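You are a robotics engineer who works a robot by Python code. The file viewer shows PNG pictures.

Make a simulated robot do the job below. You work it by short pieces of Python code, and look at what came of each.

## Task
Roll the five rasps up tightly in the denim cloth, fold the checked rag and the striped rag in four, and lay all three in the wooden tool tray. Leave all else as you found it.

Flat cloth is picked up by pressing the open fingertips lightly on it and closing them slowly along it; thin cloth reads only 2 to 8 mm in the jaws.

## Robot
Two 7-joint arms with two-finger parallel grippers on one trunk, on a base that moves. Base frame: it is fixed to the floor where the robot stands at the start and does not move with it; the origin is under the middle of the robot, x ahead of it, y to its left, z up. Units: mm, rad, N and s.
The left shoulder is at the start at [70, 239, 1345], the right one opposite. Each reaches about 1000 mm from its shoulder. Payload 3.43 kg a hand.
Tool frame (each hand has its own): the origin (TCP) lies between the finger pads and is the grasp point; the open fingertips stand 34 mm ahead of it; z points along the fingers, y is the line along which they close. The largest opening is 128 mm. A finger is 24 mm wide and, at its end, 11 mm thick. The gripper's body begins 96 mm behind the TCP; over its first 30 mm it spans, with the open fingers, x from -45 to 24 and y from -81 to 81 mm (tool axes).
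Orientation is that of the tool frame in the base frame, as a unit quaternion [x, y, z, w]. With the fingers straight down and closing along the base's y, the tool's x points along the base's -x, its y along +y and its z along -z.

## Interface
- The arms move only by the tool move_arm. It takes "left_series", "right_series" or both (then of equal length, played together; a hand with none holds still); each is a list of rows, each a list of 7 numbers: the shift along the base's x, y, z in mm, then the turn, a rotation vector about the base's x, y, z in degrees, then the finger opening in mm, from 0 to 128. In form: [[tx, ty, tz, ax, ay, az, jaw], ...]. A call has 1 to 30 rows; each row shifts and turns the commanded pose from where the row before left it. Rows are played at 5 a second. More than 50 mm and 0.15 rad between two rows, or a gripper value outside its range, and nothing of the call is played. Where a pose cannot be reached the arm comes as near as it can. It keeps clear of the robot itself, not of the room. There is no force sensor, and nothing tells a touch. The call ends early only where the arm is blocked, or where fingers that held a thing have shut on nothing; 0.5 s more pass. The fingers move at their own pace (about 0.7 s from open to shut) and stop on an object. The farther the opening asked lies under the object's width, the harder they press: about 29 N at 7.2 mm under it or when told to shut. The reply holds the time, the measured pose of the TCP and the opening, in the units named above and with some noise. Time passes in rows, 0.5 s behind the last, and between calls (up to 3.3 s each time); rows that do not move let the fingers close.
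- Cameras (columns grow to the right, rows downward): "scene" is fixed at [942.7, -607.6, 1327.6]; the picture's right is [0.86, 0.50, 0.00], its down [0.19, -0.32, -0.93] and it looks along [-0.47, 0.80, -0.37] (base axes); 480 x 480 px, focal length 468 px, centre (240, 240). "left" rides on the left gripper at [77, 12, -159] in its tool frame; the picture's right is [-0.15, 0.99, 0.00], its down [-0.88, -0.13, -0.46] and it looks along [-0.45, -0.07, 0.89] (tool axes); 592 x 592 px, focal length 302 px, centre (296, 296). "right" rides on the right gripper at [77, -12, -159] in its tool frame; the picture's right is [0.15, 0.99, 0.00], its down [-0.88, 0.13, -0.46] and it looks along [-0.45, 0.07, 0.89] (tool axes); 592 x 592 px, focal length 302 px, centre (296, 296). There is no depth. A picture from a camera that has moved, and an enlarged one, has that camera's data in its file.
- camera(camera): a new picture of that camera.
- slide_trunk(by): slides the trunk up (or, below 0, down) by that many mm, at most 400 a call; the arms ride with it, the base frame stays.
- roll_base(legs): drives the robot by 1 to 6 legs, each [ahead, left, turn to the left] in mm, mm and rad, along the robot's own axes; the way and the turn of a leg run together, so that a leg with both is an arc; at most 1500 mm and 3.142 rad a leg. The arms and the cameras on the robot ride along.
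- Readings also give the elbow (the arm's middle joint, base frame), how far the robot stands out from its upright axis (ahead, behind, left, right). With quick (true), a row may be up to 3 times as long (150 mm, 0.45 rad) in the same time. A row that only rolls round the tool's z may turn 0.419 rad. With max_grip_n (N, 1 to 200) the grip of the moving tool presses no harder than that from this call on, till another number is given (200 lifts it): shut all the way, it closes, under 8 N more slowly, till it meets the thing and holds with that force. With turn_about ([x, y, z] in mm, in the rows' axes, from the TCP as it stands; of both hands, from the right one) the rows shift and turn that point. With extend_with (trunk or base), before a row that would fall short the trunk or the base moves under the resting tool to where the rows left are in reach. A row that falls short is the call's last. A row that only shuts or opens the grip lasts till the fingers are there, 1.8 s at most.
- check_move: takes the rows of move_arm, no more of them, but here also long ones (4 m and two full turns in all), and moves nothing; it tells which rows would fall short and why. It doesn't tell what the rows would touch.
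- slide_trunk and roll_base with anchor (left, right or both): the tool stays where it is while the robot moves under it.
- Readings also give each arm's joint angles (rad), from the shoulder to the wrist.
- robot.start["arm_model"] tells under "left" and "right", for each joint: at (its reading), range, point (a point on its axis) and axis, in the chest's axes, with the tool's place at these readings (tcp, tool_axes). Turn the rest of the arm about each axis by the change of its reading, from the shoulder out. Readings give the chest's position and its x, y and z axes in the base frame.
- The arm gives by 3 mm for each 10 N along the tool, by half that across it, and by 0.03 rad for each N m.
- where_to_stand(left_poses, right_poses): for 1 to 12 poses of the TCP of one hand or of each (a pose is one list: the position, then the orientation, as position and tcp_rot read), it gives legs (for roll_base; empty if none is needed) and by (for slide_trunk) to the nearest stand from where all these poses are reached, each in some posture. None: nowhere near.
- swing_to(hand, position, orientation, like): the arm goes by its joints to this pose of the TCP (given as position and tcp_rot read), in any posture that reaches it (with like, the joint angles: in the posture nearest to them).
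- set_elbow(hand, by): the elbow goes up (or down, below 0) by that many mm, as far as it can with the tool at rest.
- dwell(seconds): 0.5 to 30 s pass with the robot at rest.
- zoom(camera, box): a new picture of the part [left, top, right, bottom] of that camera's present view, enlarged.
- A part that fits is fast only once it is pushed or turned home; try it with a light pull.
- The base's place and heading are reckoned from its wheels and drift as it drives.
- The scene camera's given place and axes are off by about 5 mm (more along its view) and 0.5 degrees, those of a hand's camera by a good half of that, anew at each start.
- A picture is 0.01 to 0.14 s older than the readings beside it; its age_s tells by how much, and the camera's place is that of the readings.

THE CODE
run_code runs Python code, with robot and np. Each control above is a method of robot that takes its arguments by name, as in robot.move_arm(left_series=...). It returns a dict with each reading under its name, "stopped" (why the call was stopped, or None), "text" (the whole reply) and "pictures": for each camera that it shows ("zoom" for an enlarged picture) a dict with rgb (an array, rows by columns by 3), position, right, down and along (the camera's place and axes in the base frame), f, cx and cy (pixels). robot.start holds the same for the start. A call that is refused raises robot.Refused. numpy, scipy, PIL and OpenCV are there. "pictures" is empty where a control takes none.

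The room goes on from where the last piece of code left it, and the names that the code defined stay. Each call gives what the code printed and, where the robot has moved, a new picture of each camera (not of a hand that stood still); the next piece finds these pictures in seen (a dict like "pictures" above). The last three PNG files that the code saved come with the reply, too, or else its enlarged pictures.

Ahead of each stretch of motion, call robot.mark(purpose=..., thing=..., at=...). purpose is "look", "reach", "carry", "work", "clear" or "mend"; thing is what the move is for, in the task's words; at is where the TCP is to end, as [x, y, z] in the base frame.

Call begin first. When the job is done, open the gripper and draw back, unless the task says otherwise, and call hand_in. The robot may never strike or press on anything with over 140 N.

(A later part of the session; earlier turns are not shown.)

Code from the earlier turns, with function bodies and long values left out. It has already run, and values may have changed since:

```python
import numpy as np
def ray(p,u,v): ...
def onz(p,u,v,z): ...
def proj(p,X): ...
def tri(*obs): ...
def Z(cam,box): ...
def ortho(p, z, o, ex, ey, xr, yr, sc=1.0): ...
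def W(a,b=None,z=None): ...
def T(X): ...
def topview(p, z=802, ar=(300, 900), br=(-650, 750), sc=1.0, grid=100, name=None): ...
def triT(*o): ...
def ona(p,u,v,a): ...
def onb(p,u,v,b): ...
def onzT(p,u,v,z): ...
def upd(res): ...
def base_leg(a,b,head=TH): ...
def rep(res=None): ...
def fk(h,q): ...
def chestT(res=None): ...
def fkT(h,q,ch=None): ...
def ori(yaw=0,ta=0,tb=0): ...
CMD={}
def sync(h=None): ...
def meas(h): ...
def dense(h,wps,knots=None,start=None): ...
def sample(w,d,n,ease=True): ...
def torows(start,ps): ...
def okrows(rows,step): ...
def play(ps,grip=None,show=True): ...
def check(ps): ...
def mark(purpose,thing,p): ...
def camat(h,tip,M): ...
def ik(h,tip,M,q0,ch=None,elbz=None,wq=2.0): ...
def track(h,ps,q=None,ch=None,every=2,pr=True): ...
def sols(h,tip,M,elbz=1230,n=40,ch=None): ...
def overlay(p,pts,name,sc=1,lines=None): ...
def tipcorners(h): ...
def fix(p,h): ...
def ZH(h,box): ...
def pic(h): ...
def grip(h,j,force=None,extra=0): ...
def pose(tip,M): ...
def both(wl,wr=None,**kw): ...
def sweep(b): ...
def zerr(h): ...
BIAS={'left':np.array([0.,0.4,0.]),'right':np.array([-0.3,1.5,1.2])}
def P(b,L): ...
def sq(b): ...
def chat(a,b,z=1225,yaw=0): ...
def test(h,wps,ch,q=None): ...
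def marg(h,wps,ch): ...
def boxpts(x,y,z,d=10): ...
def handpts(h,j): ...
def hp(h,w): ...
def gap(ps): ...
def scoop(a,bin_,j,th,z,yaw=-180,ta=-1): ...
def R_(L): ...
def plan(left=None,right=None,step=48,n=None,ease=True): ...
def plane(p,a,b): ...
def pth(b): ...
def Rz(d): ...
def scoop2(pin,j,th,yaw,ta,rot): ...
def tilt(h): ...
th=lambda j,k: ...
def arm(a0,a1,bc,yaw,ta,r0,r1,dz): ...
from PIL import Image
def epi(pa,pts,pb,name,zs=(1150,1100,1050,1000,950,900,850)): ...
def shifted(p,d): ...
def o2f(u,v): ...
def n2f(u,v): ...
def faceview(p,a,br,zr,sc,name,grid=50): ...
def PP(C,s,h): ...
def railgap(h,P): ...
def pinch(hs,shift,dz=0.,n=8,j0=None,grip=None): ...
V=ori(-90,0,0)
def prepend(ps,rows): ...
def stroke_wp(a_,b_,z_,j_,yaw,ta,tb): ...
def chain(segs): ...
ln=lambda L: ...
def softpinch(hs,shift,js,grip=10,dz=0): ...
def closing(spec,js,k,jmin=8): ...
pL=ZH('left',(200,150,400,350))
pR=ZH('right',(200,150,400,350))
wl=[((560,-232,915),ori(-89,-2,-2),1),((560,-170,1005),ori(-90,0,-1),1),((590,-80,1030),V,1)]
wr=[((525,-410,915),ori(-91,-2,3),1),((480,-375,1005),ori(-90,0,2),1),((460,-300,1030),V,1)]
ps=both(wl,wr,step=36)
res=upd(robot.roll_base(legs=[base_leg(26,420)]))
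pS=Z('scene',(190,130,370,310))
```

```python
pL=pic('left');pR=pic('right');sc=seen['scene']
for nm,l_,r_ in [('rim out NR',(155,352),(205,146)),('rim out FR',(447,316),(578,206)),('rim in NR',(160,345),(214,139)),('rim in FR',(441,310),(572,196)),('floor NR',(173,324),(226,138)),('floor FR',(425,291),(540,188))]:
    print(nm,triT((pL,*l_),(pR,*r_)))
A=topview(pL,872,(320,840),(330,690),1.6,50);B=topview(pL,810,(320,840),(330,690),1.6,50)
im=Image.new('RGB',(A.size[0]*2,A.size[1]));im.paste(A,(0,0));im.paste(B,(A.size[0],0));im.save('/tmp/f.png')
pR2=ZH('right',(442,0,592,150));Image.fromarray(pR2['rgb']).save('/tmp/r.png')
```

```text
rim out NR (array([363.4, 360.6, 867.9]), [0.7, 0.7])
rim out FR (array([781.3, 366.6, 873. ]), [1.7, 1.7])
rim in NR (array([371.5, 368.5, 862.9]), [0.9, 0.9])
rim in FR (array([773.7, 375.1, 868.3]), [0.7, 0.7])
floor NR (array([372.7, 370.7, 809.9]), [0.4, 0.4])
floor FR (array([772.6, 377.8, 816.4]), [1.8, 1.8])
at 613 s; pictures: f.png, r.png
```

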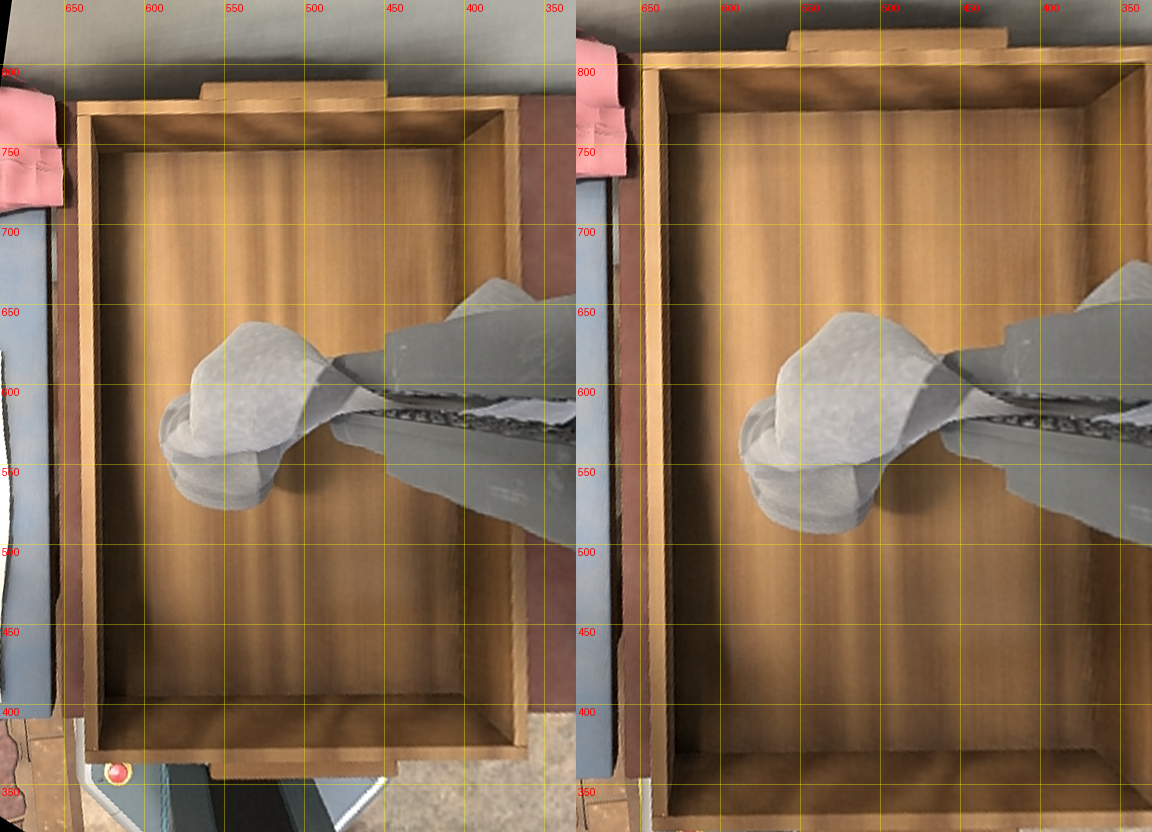

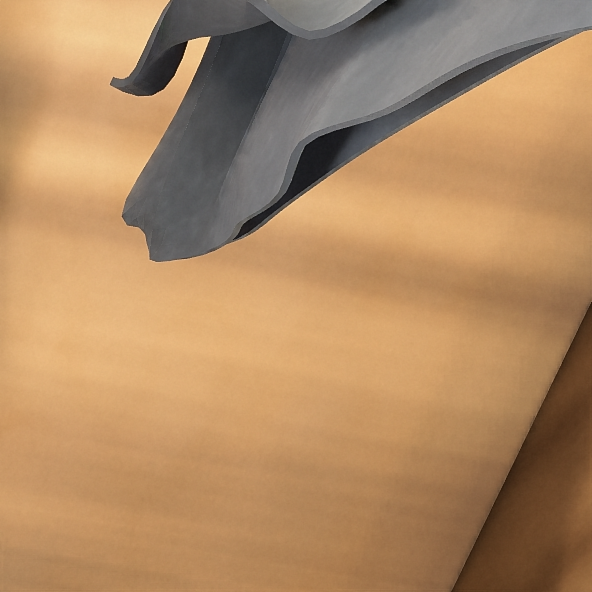

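```python
def s2f(u,v): return (190+u*180/900,130+v*180/900)
for nm,uv,b_ in [('striped low',(533,385),455),('striped spine bottom',(413,278),590),('checked low',(238,478),225),('checked 2',(207,462),220),('checked spine',(176,365),360)]:
    print(nm,onb(sc,*s2f(*uv),b_))
print('scene offset check: tips',proj(sc,W(meas('left')[0])),proj(sc,W(meas('right')[0])))
print(meas('left')[0],meas('right')[0])
Vt=ori(-89.3,0,0)
wl=[((580,548,1005),Vt,1),((572,556,965),Vt,1),((590,556,938),Vt,1),((655,557,870),Vt,1),((700,557,824),Vt,1)]
ps=both(wl,None,step=22);check(ps)
wr=[((440,470,1025),Vt,1),((415,560,1000),Vt,1),((412,564,962),Vt,1),((428,564,936),Vt,1),((480,564,872),Vt,1),((515,565,824),Vt,1)]
test('right',[(w[0],w[1]) for w in wr],chestT())
```

```text
striped low [629.8 455.  889.5]
striped spine bottom [546.5 590.  917.8]
checked low [478.9 225.  904.9]
checked 2 [463.2 220.  914.9]
checked spine [424.1 360.  923.3]
scene offset check: tips [288.5 156.9] [238.  171.7]
[ 597.3  523.1 1028.8] [ 469.4  303.7 1030.5]
15 rows: every row is in reach
r (440, 470, 1025) e 0.0 marg 0.42 [1.76, 0.22, -1.56, 2.1, -1.39, 1.52, 0.31] elb [ 515.  140. 1305.] wr [ 440.  470. 1295.]
r (415, 560, 1000) e 0.0 marg 0.39 [1.73, -0.01, -1.59, 1.96, -1.43, 1.49, 0.39] elb [ 518.  239. 1292.] wr [ 415.  560. 1270.]
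r (412, 564, 962) e 0.0 marg 0.37 [1.67, -0.03, -1.65, 1.96, -1.51, 1.46, 0.41] elb [ 521.  246. 1268.] wr [ 412.  564. 1232.]
r (428, 564, 936) e 0.0 marg 0.38 [1.64, -0.02, -1.69, 1.92, -1.55, 1.44, 0.37] elb [ 522.  242. 1250.] wr [ 428.  564. 1206.]
r (480, 564, 872) e 0.0 marg 0.4 [1.55, -0.0, -1.78, 1.77, -1.64, 1.38, 0.22] elb [ 523.  235. 1209.] wr [ 480.  564. 1142.]
r (515, 565, 824) e 0.0 marg 0.39 [1.48, -0.01, -1.83, 1.64, -1.68, 1.33, 0.1] elb [ 521.  238. 1179.] wr [ 515.  565. 1094.]
at 613 s; pictures: scene
```

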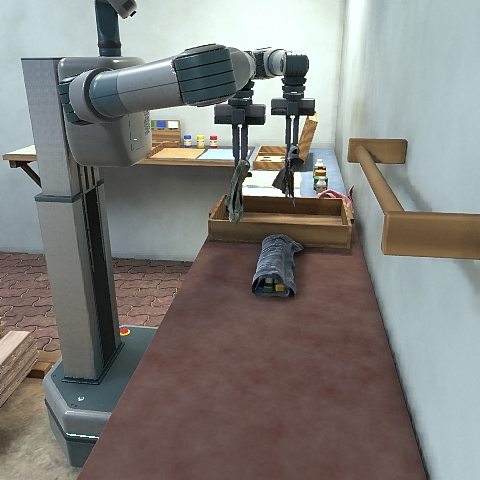

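```python
wl=[((570,548,1005),Vt,1),((556,556,970),Vt,1),((578,556,946),Vt,1),((622,557,910),Vt,1),((668,557,862),ori(-89.3,0,0),1),((699,557,826),ori(-89.3,0,0),1)]
ps=both(wl,None,step=22);print(gap(ps),max(hp('left',w)[:,0].max() for w in ps['left']));check(ps)
mark('carry','striped rag',wl[-1][0])
res=play(ps)
pL=ZH('left',(20,100,420,500));Image.fromarray(pL['rgb']).save('/tmp/l.png')
topview(pL,818,(520,800),(440,660),3,20,'/tmp/f.png')
```

```text
[100, 105, 109, 110, 110, 115, 124, 134, 144, 155, 165, 176, 188, 201, 210, 215] 765.3127164193064
16 rows: every row is in reach
t 617.0 rows 16
left tip [698.7 558.  825.9] err [-0.3  0.6 -0.1] rot err 0.2 jaw 5.7 elb [ 491.1  818.1 1179. ] q [1.47, 0.39, -1.75, 1.4, 1.51, -1.33, -0.55]
at 617 s; pictures: scene, left, l.png, f.png
```

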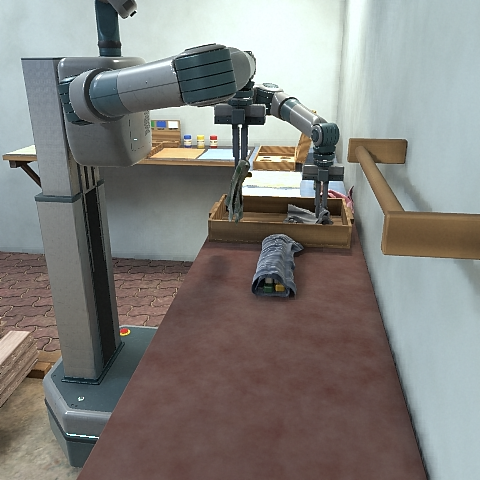

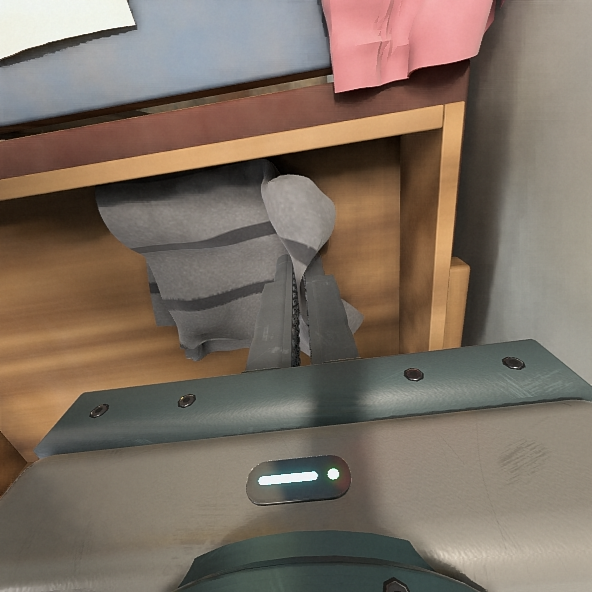

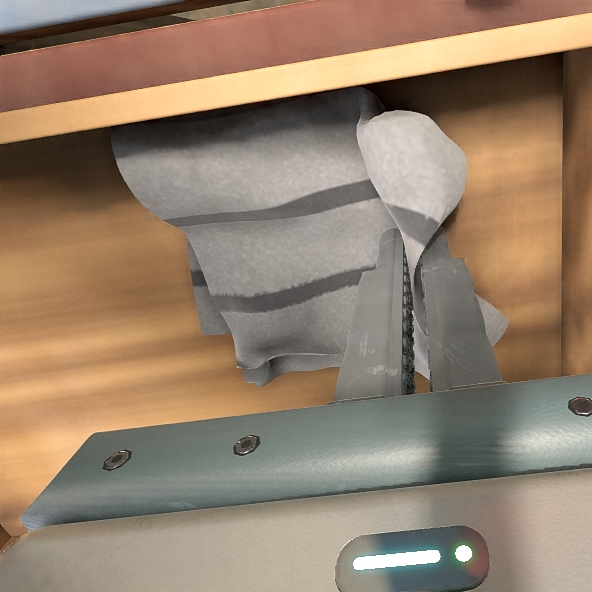

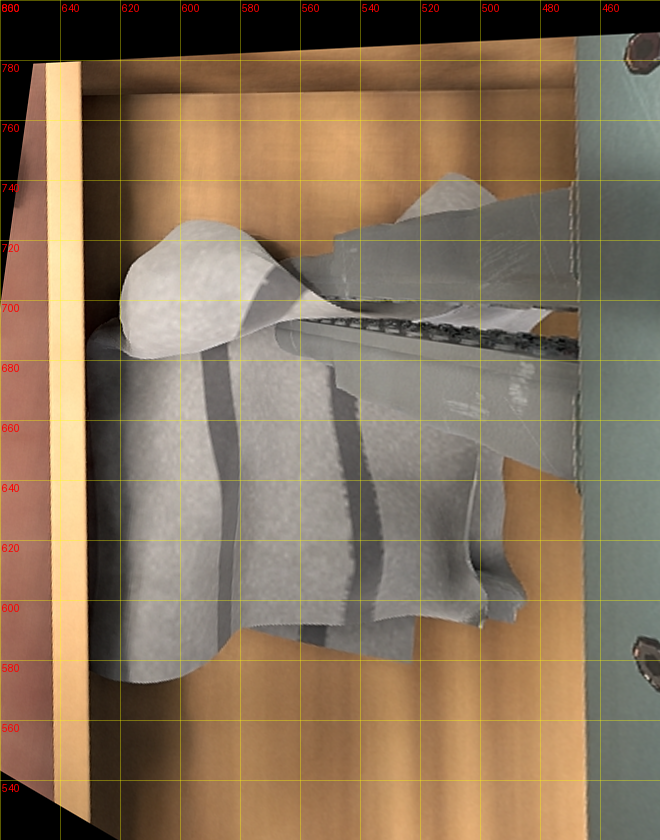

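```python
M1=ori(-89.3,-2,0)
rows=[[np.array((704,552,824.)),Vt,1.],[np.array((708,549,822.)),M1,1.],[np.array((708,549,822.)),M1,22.]]
rows+=[[np.array((a_,549,z_)),M1,j_] for a_,z_,j_ in ((708,830,40.),(705,845,54.),(700,875,54.),(692,905,54.))]
ps={'left':rows};print(max(hp('left',w)[:,0].max() for w in rows));check(ps)
mark('clear','striped rag',(692,549,905))
res=play(ps,grip=200)
pL=ZH('left',(60,60,460,460));Image.fromarray(pL['rgb']).save('/tmp/l.png')
topview(pL,818,(520,800),(440,660),3,20,'/tmp/f.png')
pS=Z('scene',(265,170,355,260));Image.fromarray(pS['rgb']).resize((800,800),Image.LANCZOS).save('/tmp/s.png')
```

```text
780.7636268908384
7 rows: every row is in reach
t 619.1 rows 7
left tip [691.5 549.3 904.6] err [-0.5  0.3 -0.4] rot err 0.1 jaw 54.3 elb [ 494.3  817.9 1222. ] q [1.57, 0.39, -1.71, 1.44, 1.62, -1.45, -0.54]
at 619 s; pictures: scene, left, l.png, f.png, s.png
```

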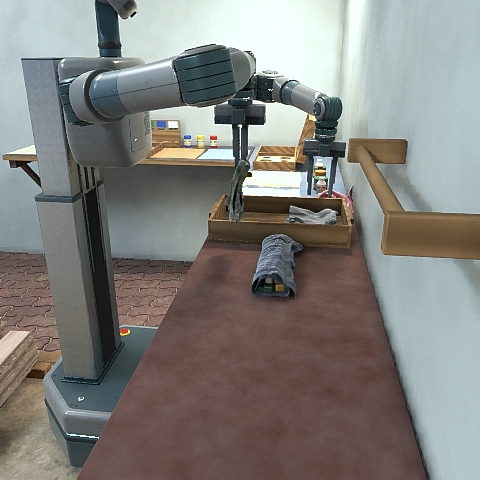

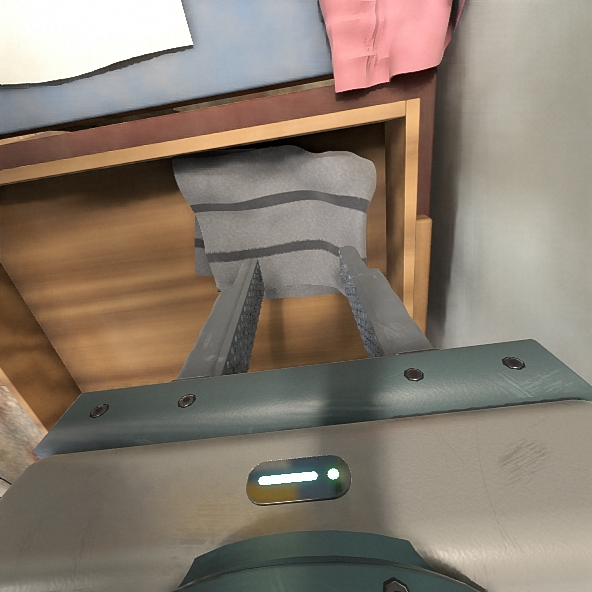

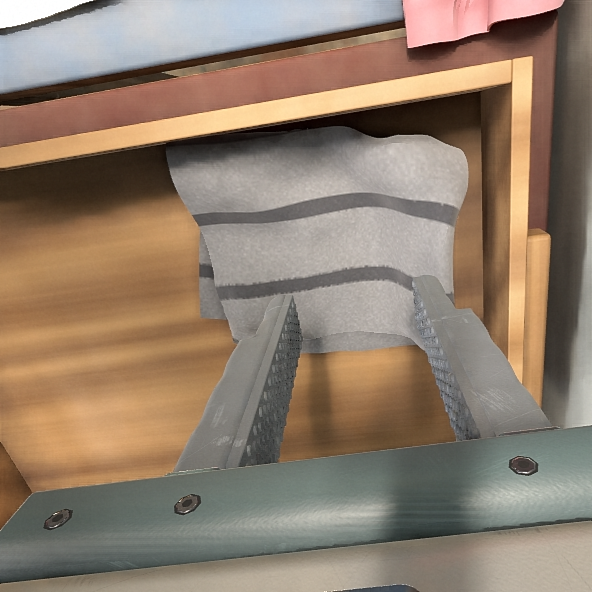

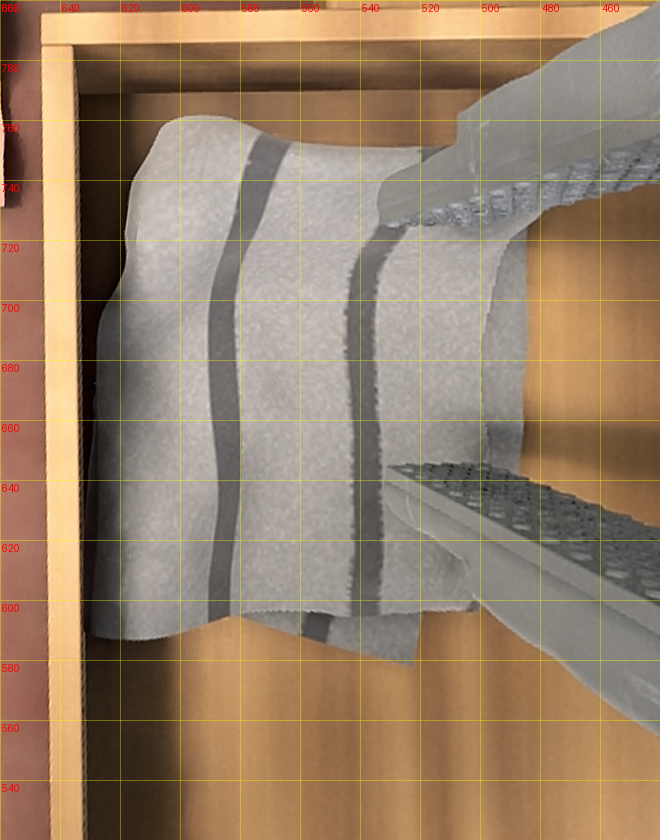

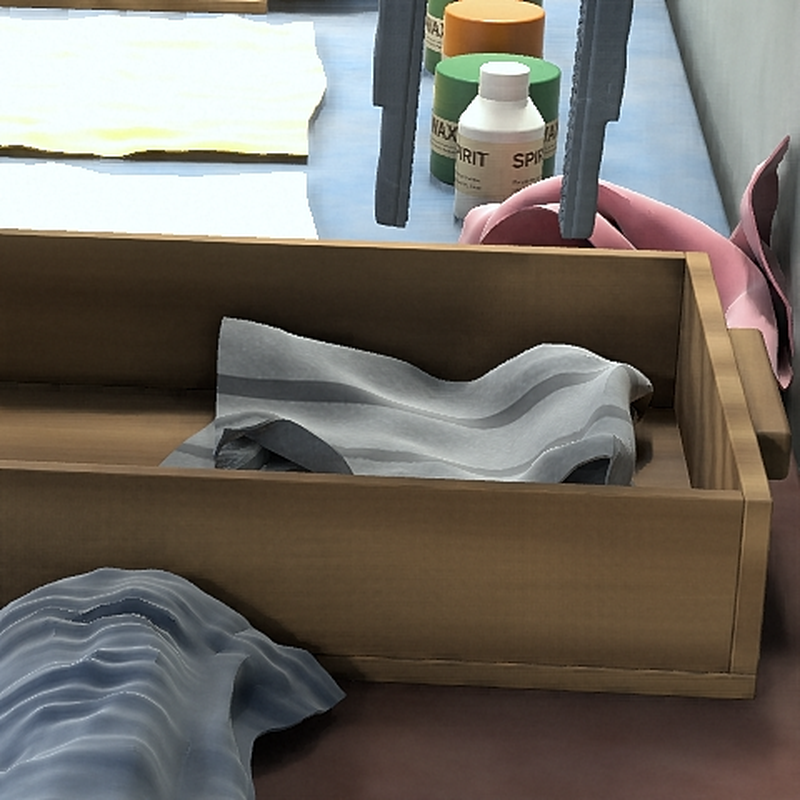

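```python
pLf=pic('left');sc=seen['scene'];pRf=pic('right')
# drift between wheel frame and fixed camera, from the tray's far-left inner rim corner
def z2f(u,v): return (265+u*90/800,170+v*90/800)
print('rim corner',triT((pLf,406,116),(sc,*z2f(684,253))))
print('spine near',triT((pLf,173,160),(sc,*z2f(222,318))))
for nm,uv,b_ in [('near spine',(222,318),625),('dip',(465,380),620),('far bump',(555,343),610),('near free',(285,420),500),('far free',(610,433),490)]:
    print(nm,onb(sc,*z2f(*uv),b_))
print('floor line',onb(sc,*z2f(100,385),632),'rim',onb(sc,*z2f(400,240),632))
```

```text
rim corner (array([775.9, 634.5, 868. ]), [4.5, 4.5])
spine near (array([602.4, 629.1, 839.3]), [3.9, 3.9])
near spine [606.1 625.  839. ]
dip [700.3 620.  819.5]
far bump [732.7 610.  839. ]
near free [632.6 500.  841.1]
far free [746.6 490.  844.8]
floor line [559.4 632.  807.3] rim [672.7 632.  870.9]
at 619 s; pictures: none, as the robot has not moved
```

```python
wr=[((440,460,1028),ori(-96,0,0),1),((418,552,995),ori(-105,0,0),1),((414,559,958),ori(-105,0,0),1),((434,560,932),ori(-102,0,0),1),((474,560,896),ori(-97,0,0),1),((508,560,856),ori(-92,0,0),1),((527,560,826),ori(-89.3,0,0),1)]
ps=both(None,wr,step=26);print(gap(ps));check(ps)
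mark('carry','checked rag',wr[-1][0])
if min(gap(ps))>=24: res=play(ps)
pR=ZH('right',(60,60,460,460));Image.fromarray(pR['rgb']).save('/tmp/r.png')
topview(pR,818,(360,620),(440,660),3,20,'/tmp/f.png')
```

```text
[202, 196, 189, 181, 170, 160, 153, 148, 146, 145, 146, 147, 147, 147, 147, 134, 118, 101, 86, 73, 60, 49, 45, 44]
24 rows: every row is in reach
t 625.3 rows 24
right tip [526.6 561.7 826.7] err [-0.1  0.2 -0.5] rot err 0.5 jaw 4.9 elb [ 520.3  235.1 1185. ] q [1.49, 0.0, -1.82, 1.64, -1.67, 1.33, 0.09]
at 625 s; pictures: scene, right, r.png, f.png
```

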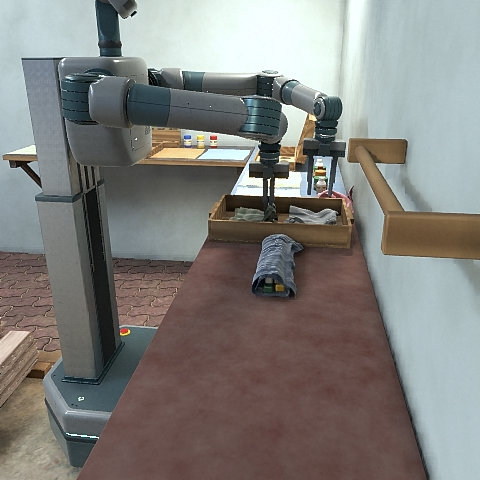

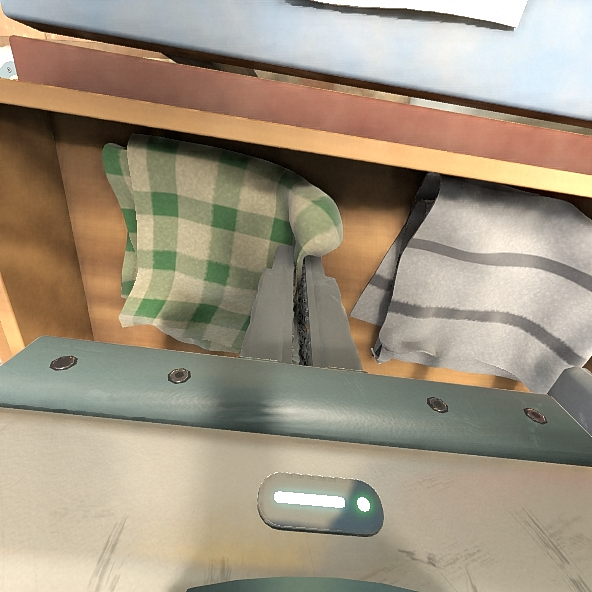

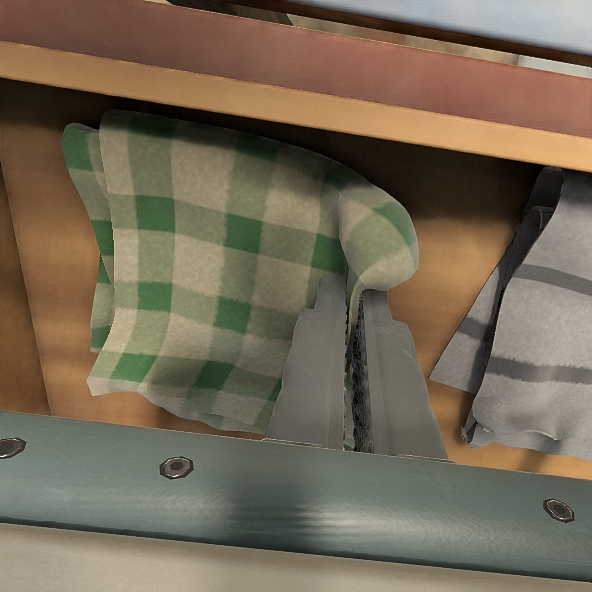

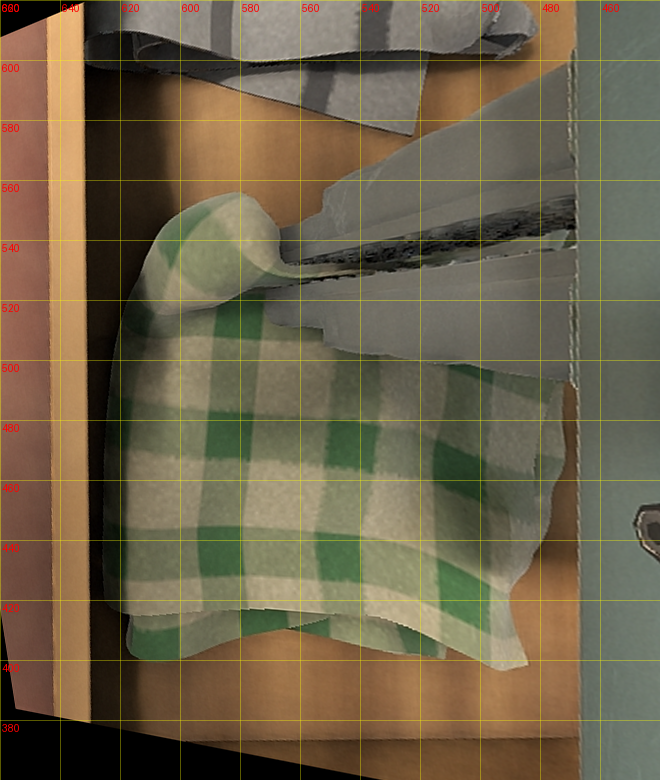

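```python
M1=ori(-89.3,-2,0);B_=BIAS['right']
rows=[[np.array((529,560,821.))+B_,M1,1.],[np.array((529,560,821.))+B_,M1,22.]]
rows+=[[np.array((a_,b_,z_))+B_,M1,j_] for a_,b_,z_,j_ in ((529,560,829,40.),(525,560,845,54.),(518,558,875,54.),(510,545,910,54.))]
ps={'right':rows};print(gap(ps));check(ps)
mark('clear','checked rag',(510,545,910))
res=play(ps,grip=200)
pR=ZH('right',(100,60,560,520));Image.fromarray(pR['rgb']).save('/tmp/r.png')
topview(pR,820,(360,780),(440,660),2.4,20,'/tmp/f.png')
pS=Z('scene',(205,140,355,290));Image.fromarray(pS['rgb']).resize((900,900),Image.LANCZOS).save('/tmp/s.png')
```

```text
[42, 42, 37, 34, 41, 50]
6 rows: every row is in reach
t 627.2 rows 6
right tip [509.6 546.8 910.9] err [-0.1  0.3 -0.3] rot err 0.2 jaw 54.0 elb [ 524.1  213.  1241. ] q [1.61, 0.06, -1.74, 1.75, -1.52, 1.4, 0.12]
at 627 s; pictures: scene, right, r.png, f.png, s.png
```

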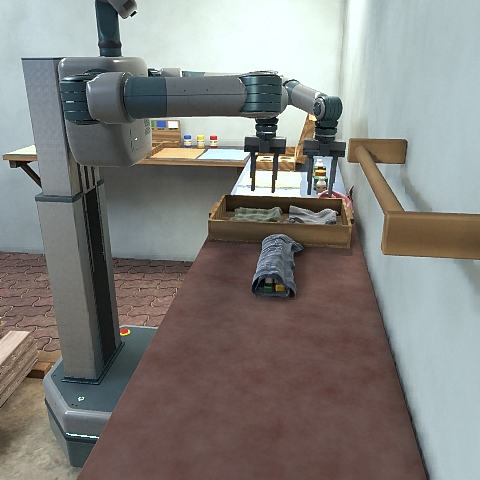

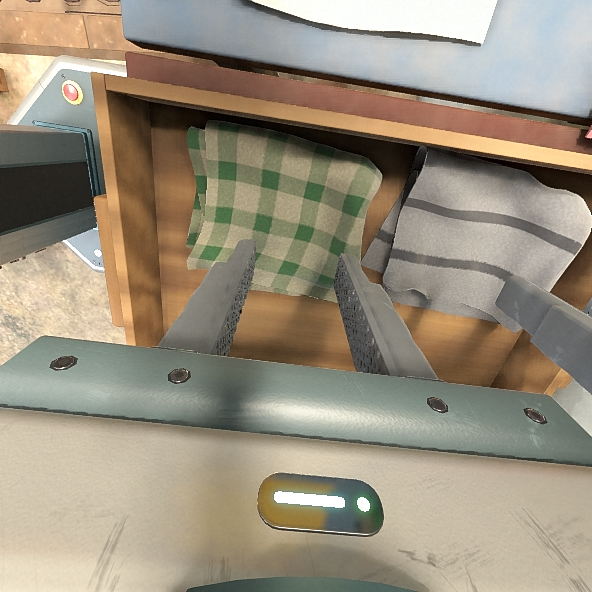

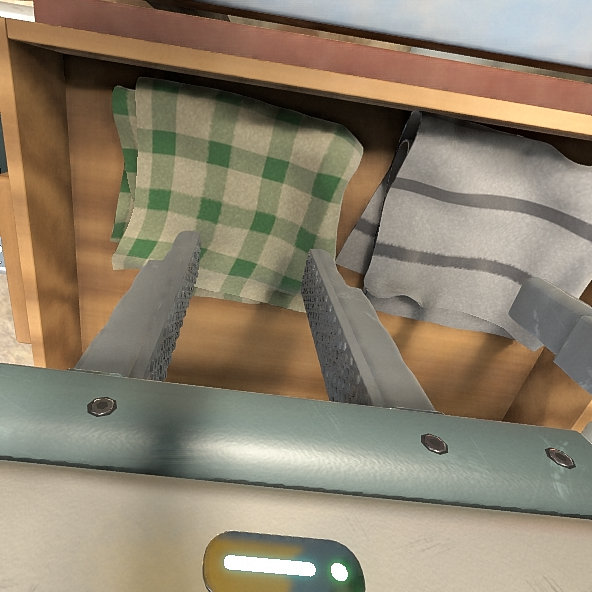

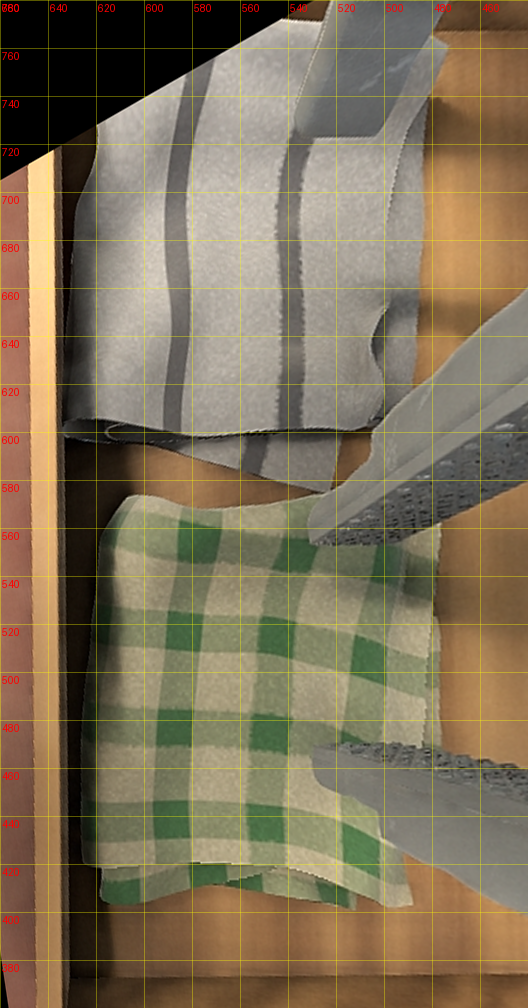

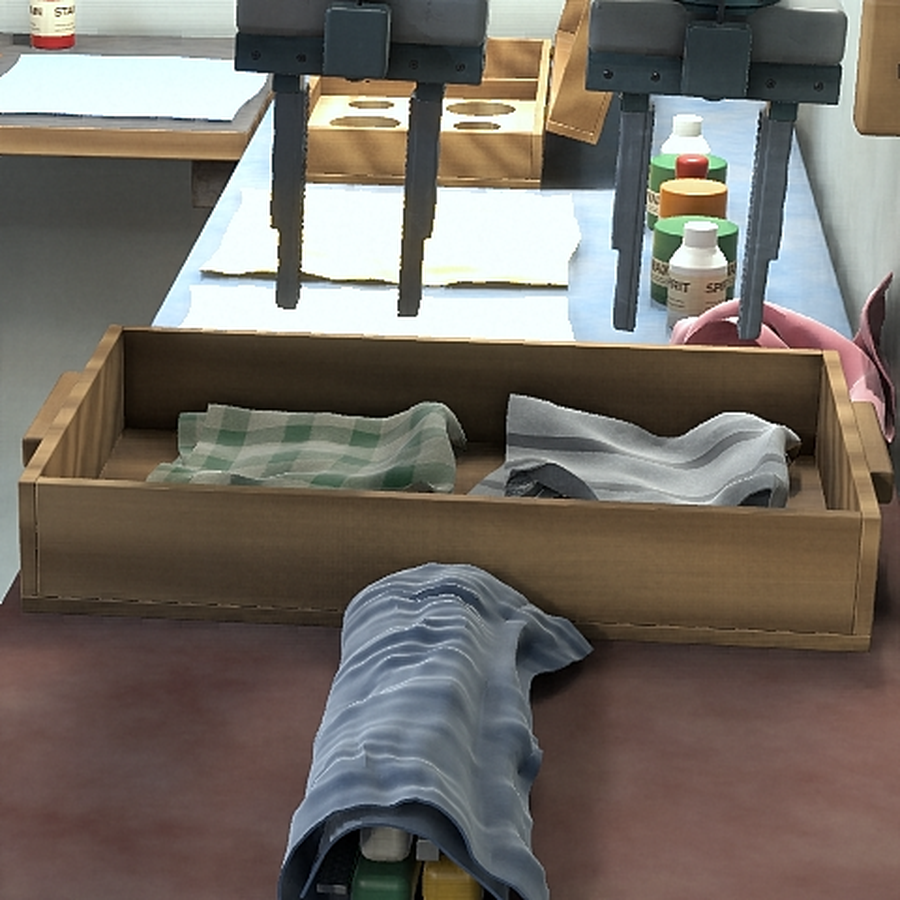

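```python
MLr=ori(-90,0,-4);MRr=ori(-90,0,4)
wl=[((670,470,925),ori(-90,0,-2),80),((610,330,925),MLr,115),((582,272,895),MLr,118)]
wr=[((515,380,930),ori(-90,0,2),80),((560,170,925),MRr,115),((578,102,895),MRr,118)]
ps=both(wl,wr,step=46);print(gap(ps),min(railgap('right',ps['right'])));check(ps)
mark('reach','rasps rolled in the denim cloth',(582,272,806))
if min(gap(ps))>=24: res=play(ps)
pL=pic('left');pR=pic('right')
A=topview(pL,825,(480,700),(0,400),2.5,20);B=topview(pR,825,(480,700),(0,400),2.5,20)
im=Image.new('RGB',(A.size[0],A.size[1]*2));im.paste(A,(0,0));im.paste(B,(0,A.size[1]));im.save('/tmp/f.png')
pS=Z('scene',(225,215,325,315));Image.fromarray(pS['rgb']).resize((900,900),Image.LANCZOS).save('/tmp/s.png')
```

```text
[49, 46, 40, 40, 51, 60, 42, 28, 35, 33, 32, 34, 35] 97
13 rows: every row is in reach
t 631.0 rows 13
left tip [581.3 272.5 895.1] err [-0.7  0.1  0.1] rot err 0.3 jaw 117.4 elb [ 514.   623.3 1208. ] q [1.54, -0.07, -1.69, 1.43, 1.55, -1.38, -0.09]
right tip [576.8 104.3 896.1] err [-0.9  0.8 -0.1] rot err 0.2 jaw 117.0 elb [ 341.8 -152.  1231. ] q [1.63, 1.04, -1.8, 1.93, -1.57, 1.33, -0.68]
at 631 s; pictures: scene, right, left, f.png, s.png
```

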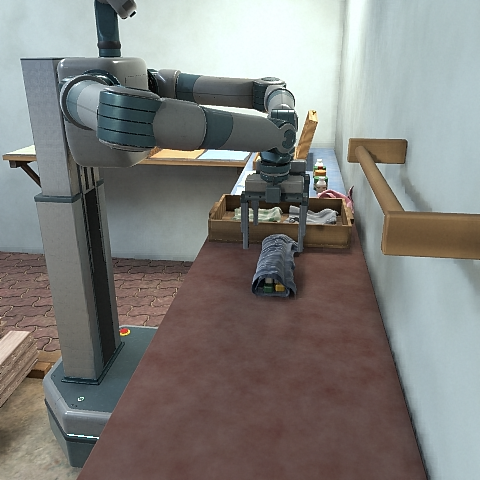

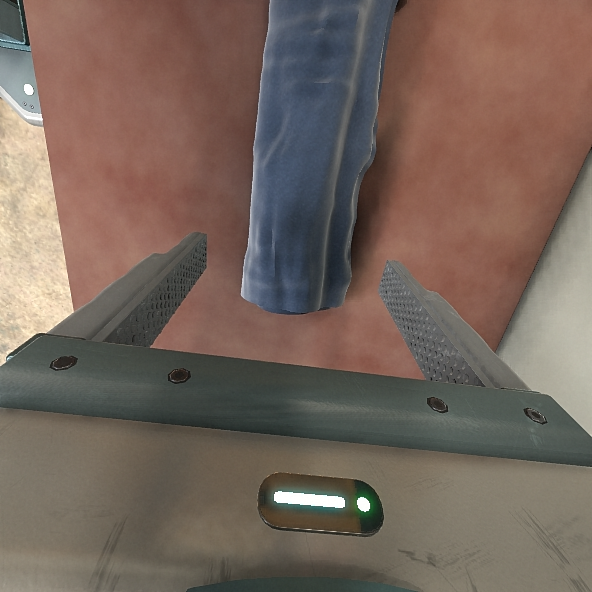

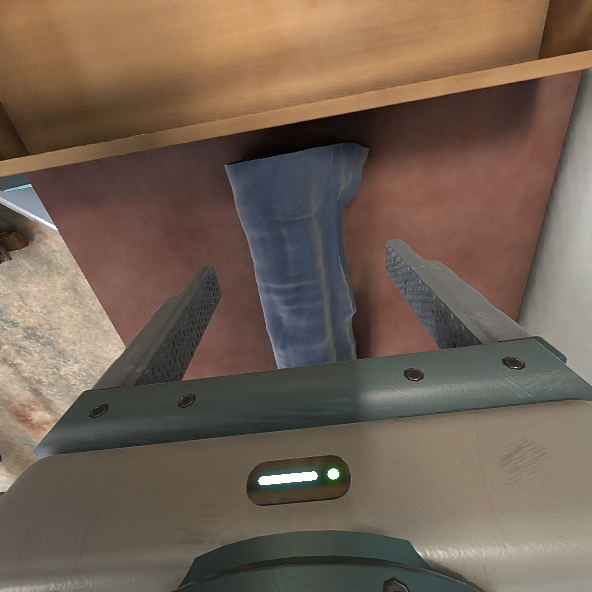

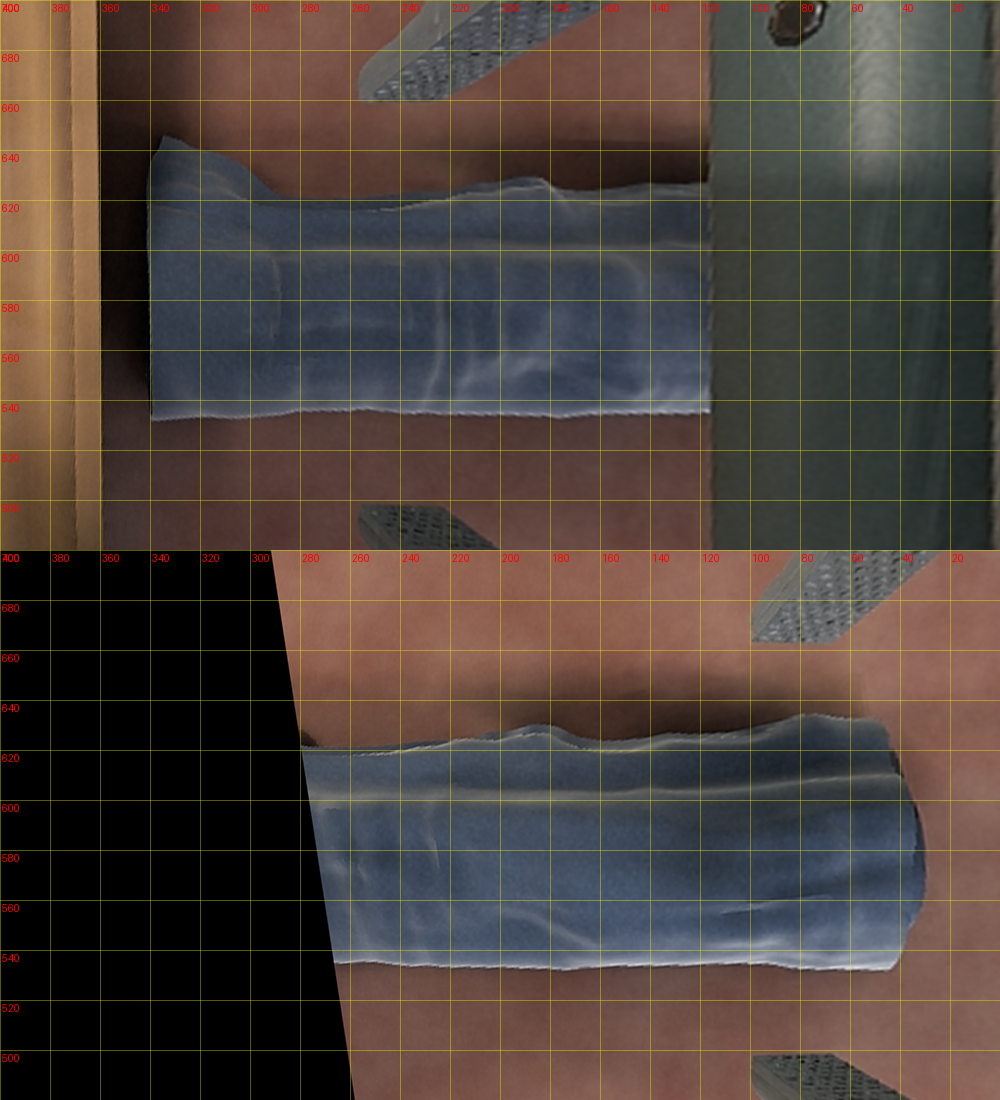

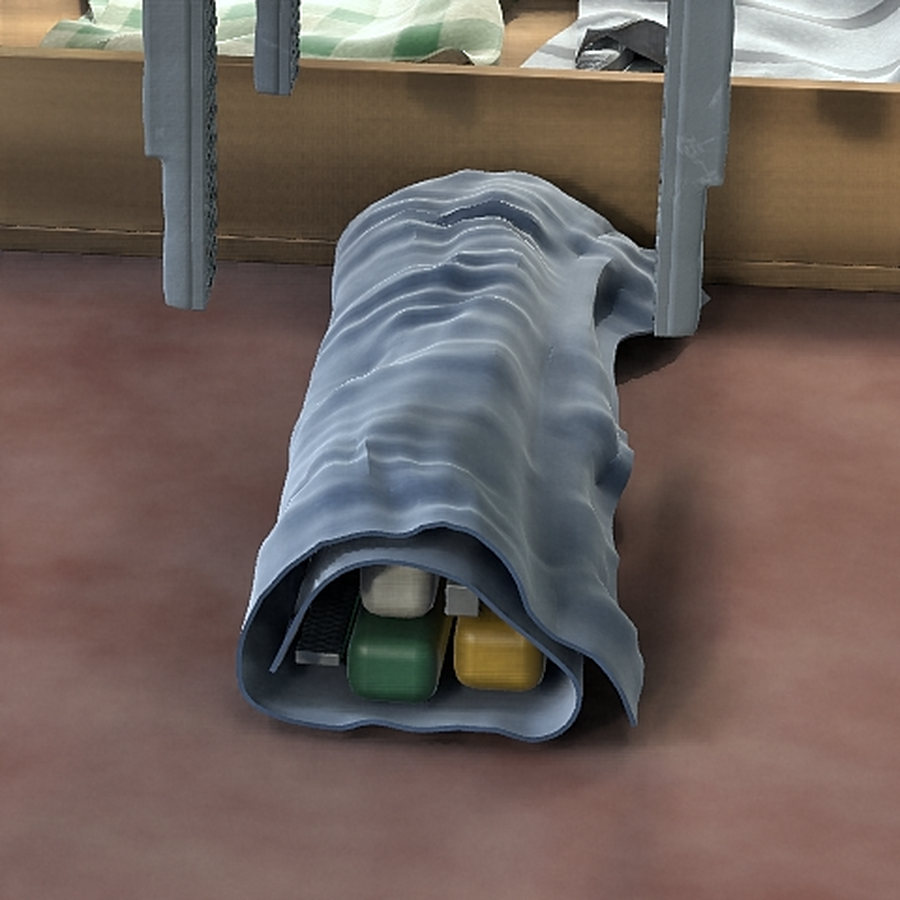

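```python
print(CMD)
print(rep())
```

```text
{'left': [array([582. , 272.4, 895. ]), array([[-0. ,  1. ,  0. ],
       [ 1. ,  0. , -0.1],
       [-0.1, -0. , -1. ]]), 118.0], 'right': [array([577.7, 103.5, 896.2]), array([[-0. ,  1. ,  0. ],
       [ 1. ,  0. ,  0.1],
       [ 0.1,  0. , -1. ]]), 118.0]}
t 631.0 stopped None
left T [581.2 274.9 929. ] jaw 117.4 x [-0.0, 1.0, -0.07] z [0.01, -0.07, -1.0] elb [ 514.   623.3 1208. ] q [1.54, -0.07, -1.69, 1.43, 1.55, -1.38, -0.09]
right T [577.  101.9 930. ] jaw 117.0 x [-0.0, 1.0, 0.07] z [-0.0, 0.07, -1.0] elb [ 341.8 -152.  1231. ] q [1.63, 1.04, -1.8, 1.93, -1.57, 1.33, -0.68]
base [ 20.  439.6] 0.017 chest z 1225.1
None
at 631 s; pictures: none, as the robot has not moved
```

```python
from PIL import Image
for c in ('scene','left','right'):
    r=robot.camera(camera=c)
    p=r['pictures'][c]
    Image.fromarray(np.array(p['rgb']).astype(np.uint8)).resize((900,900),Image.LANCZOS).save(f'/tmp/now_{c}.png')
```

```text
at 631 s; pictures: now_scene.png, now_left.png, now_right.png
```

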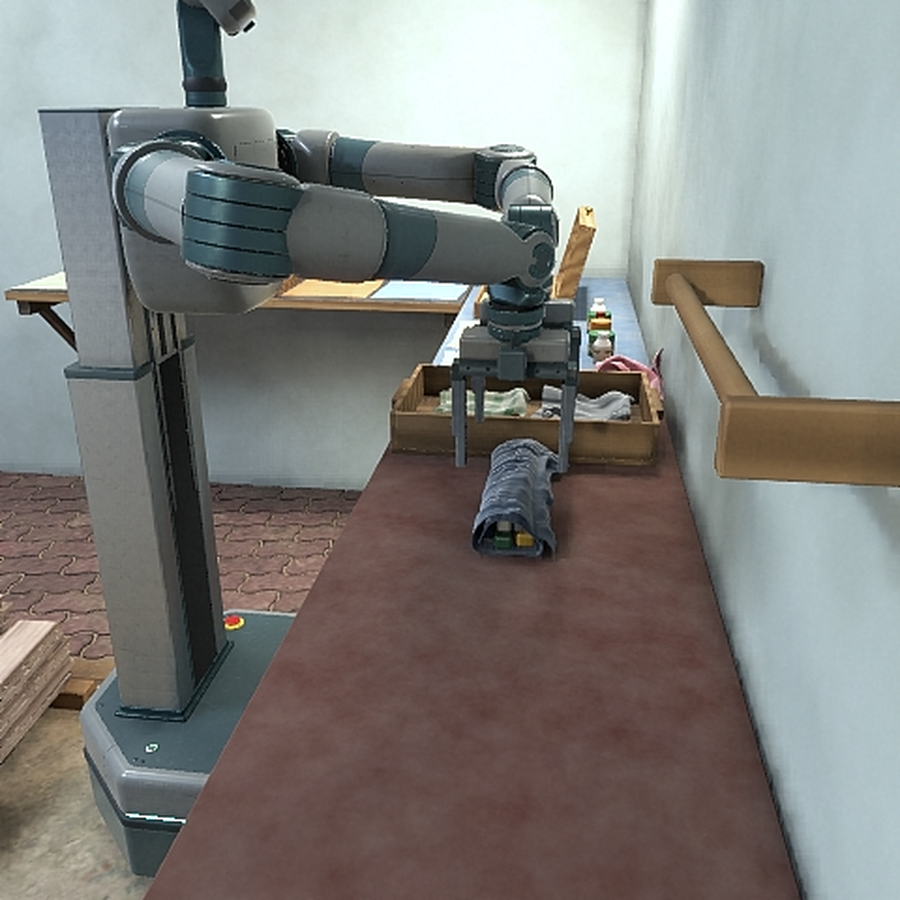

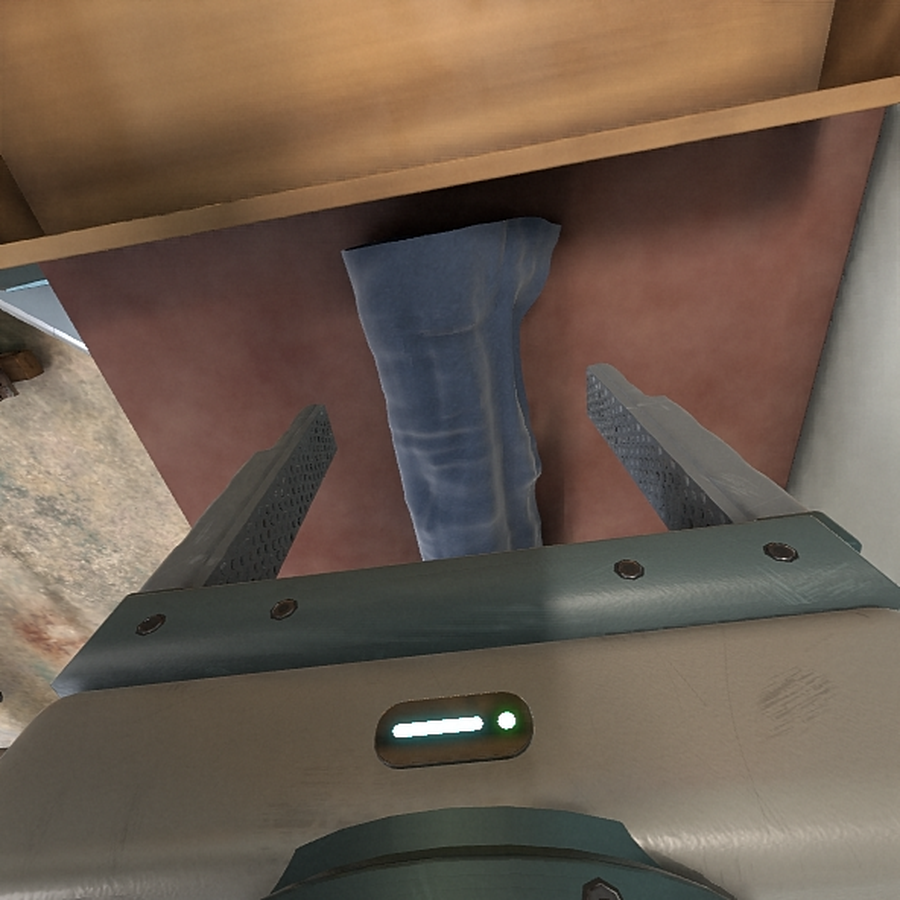

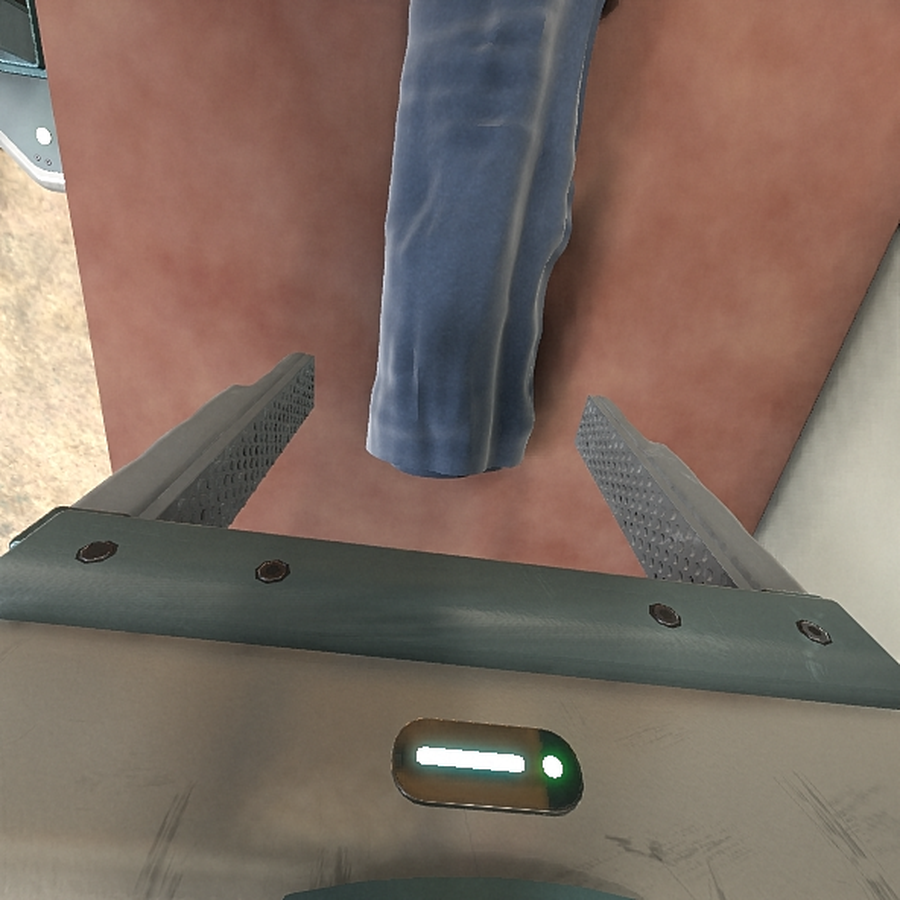

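```python
z=Z('scene',(232,215,322,305))
Image.fromarray(np.array(z['rgb']).astype(np.uint8)).save('/tmp/z1.png')
pl=pic('left');pr=pic('right')
im1=topview(pl,830,(480,700),(180,480),3,20)
im2=topview(pr,830,(480,700),(0,300),3,20)
im1.save('/tmp/t1.png');im2.save('/tmp/t2.png')
print(BIAS)
```

```text
{'left': array([0. , 0.4, 0. ]), 'right': array([-0.3,  1.5,  1.2])}
at 631 s; pictures: z1.png, t1.png, t2.png
```

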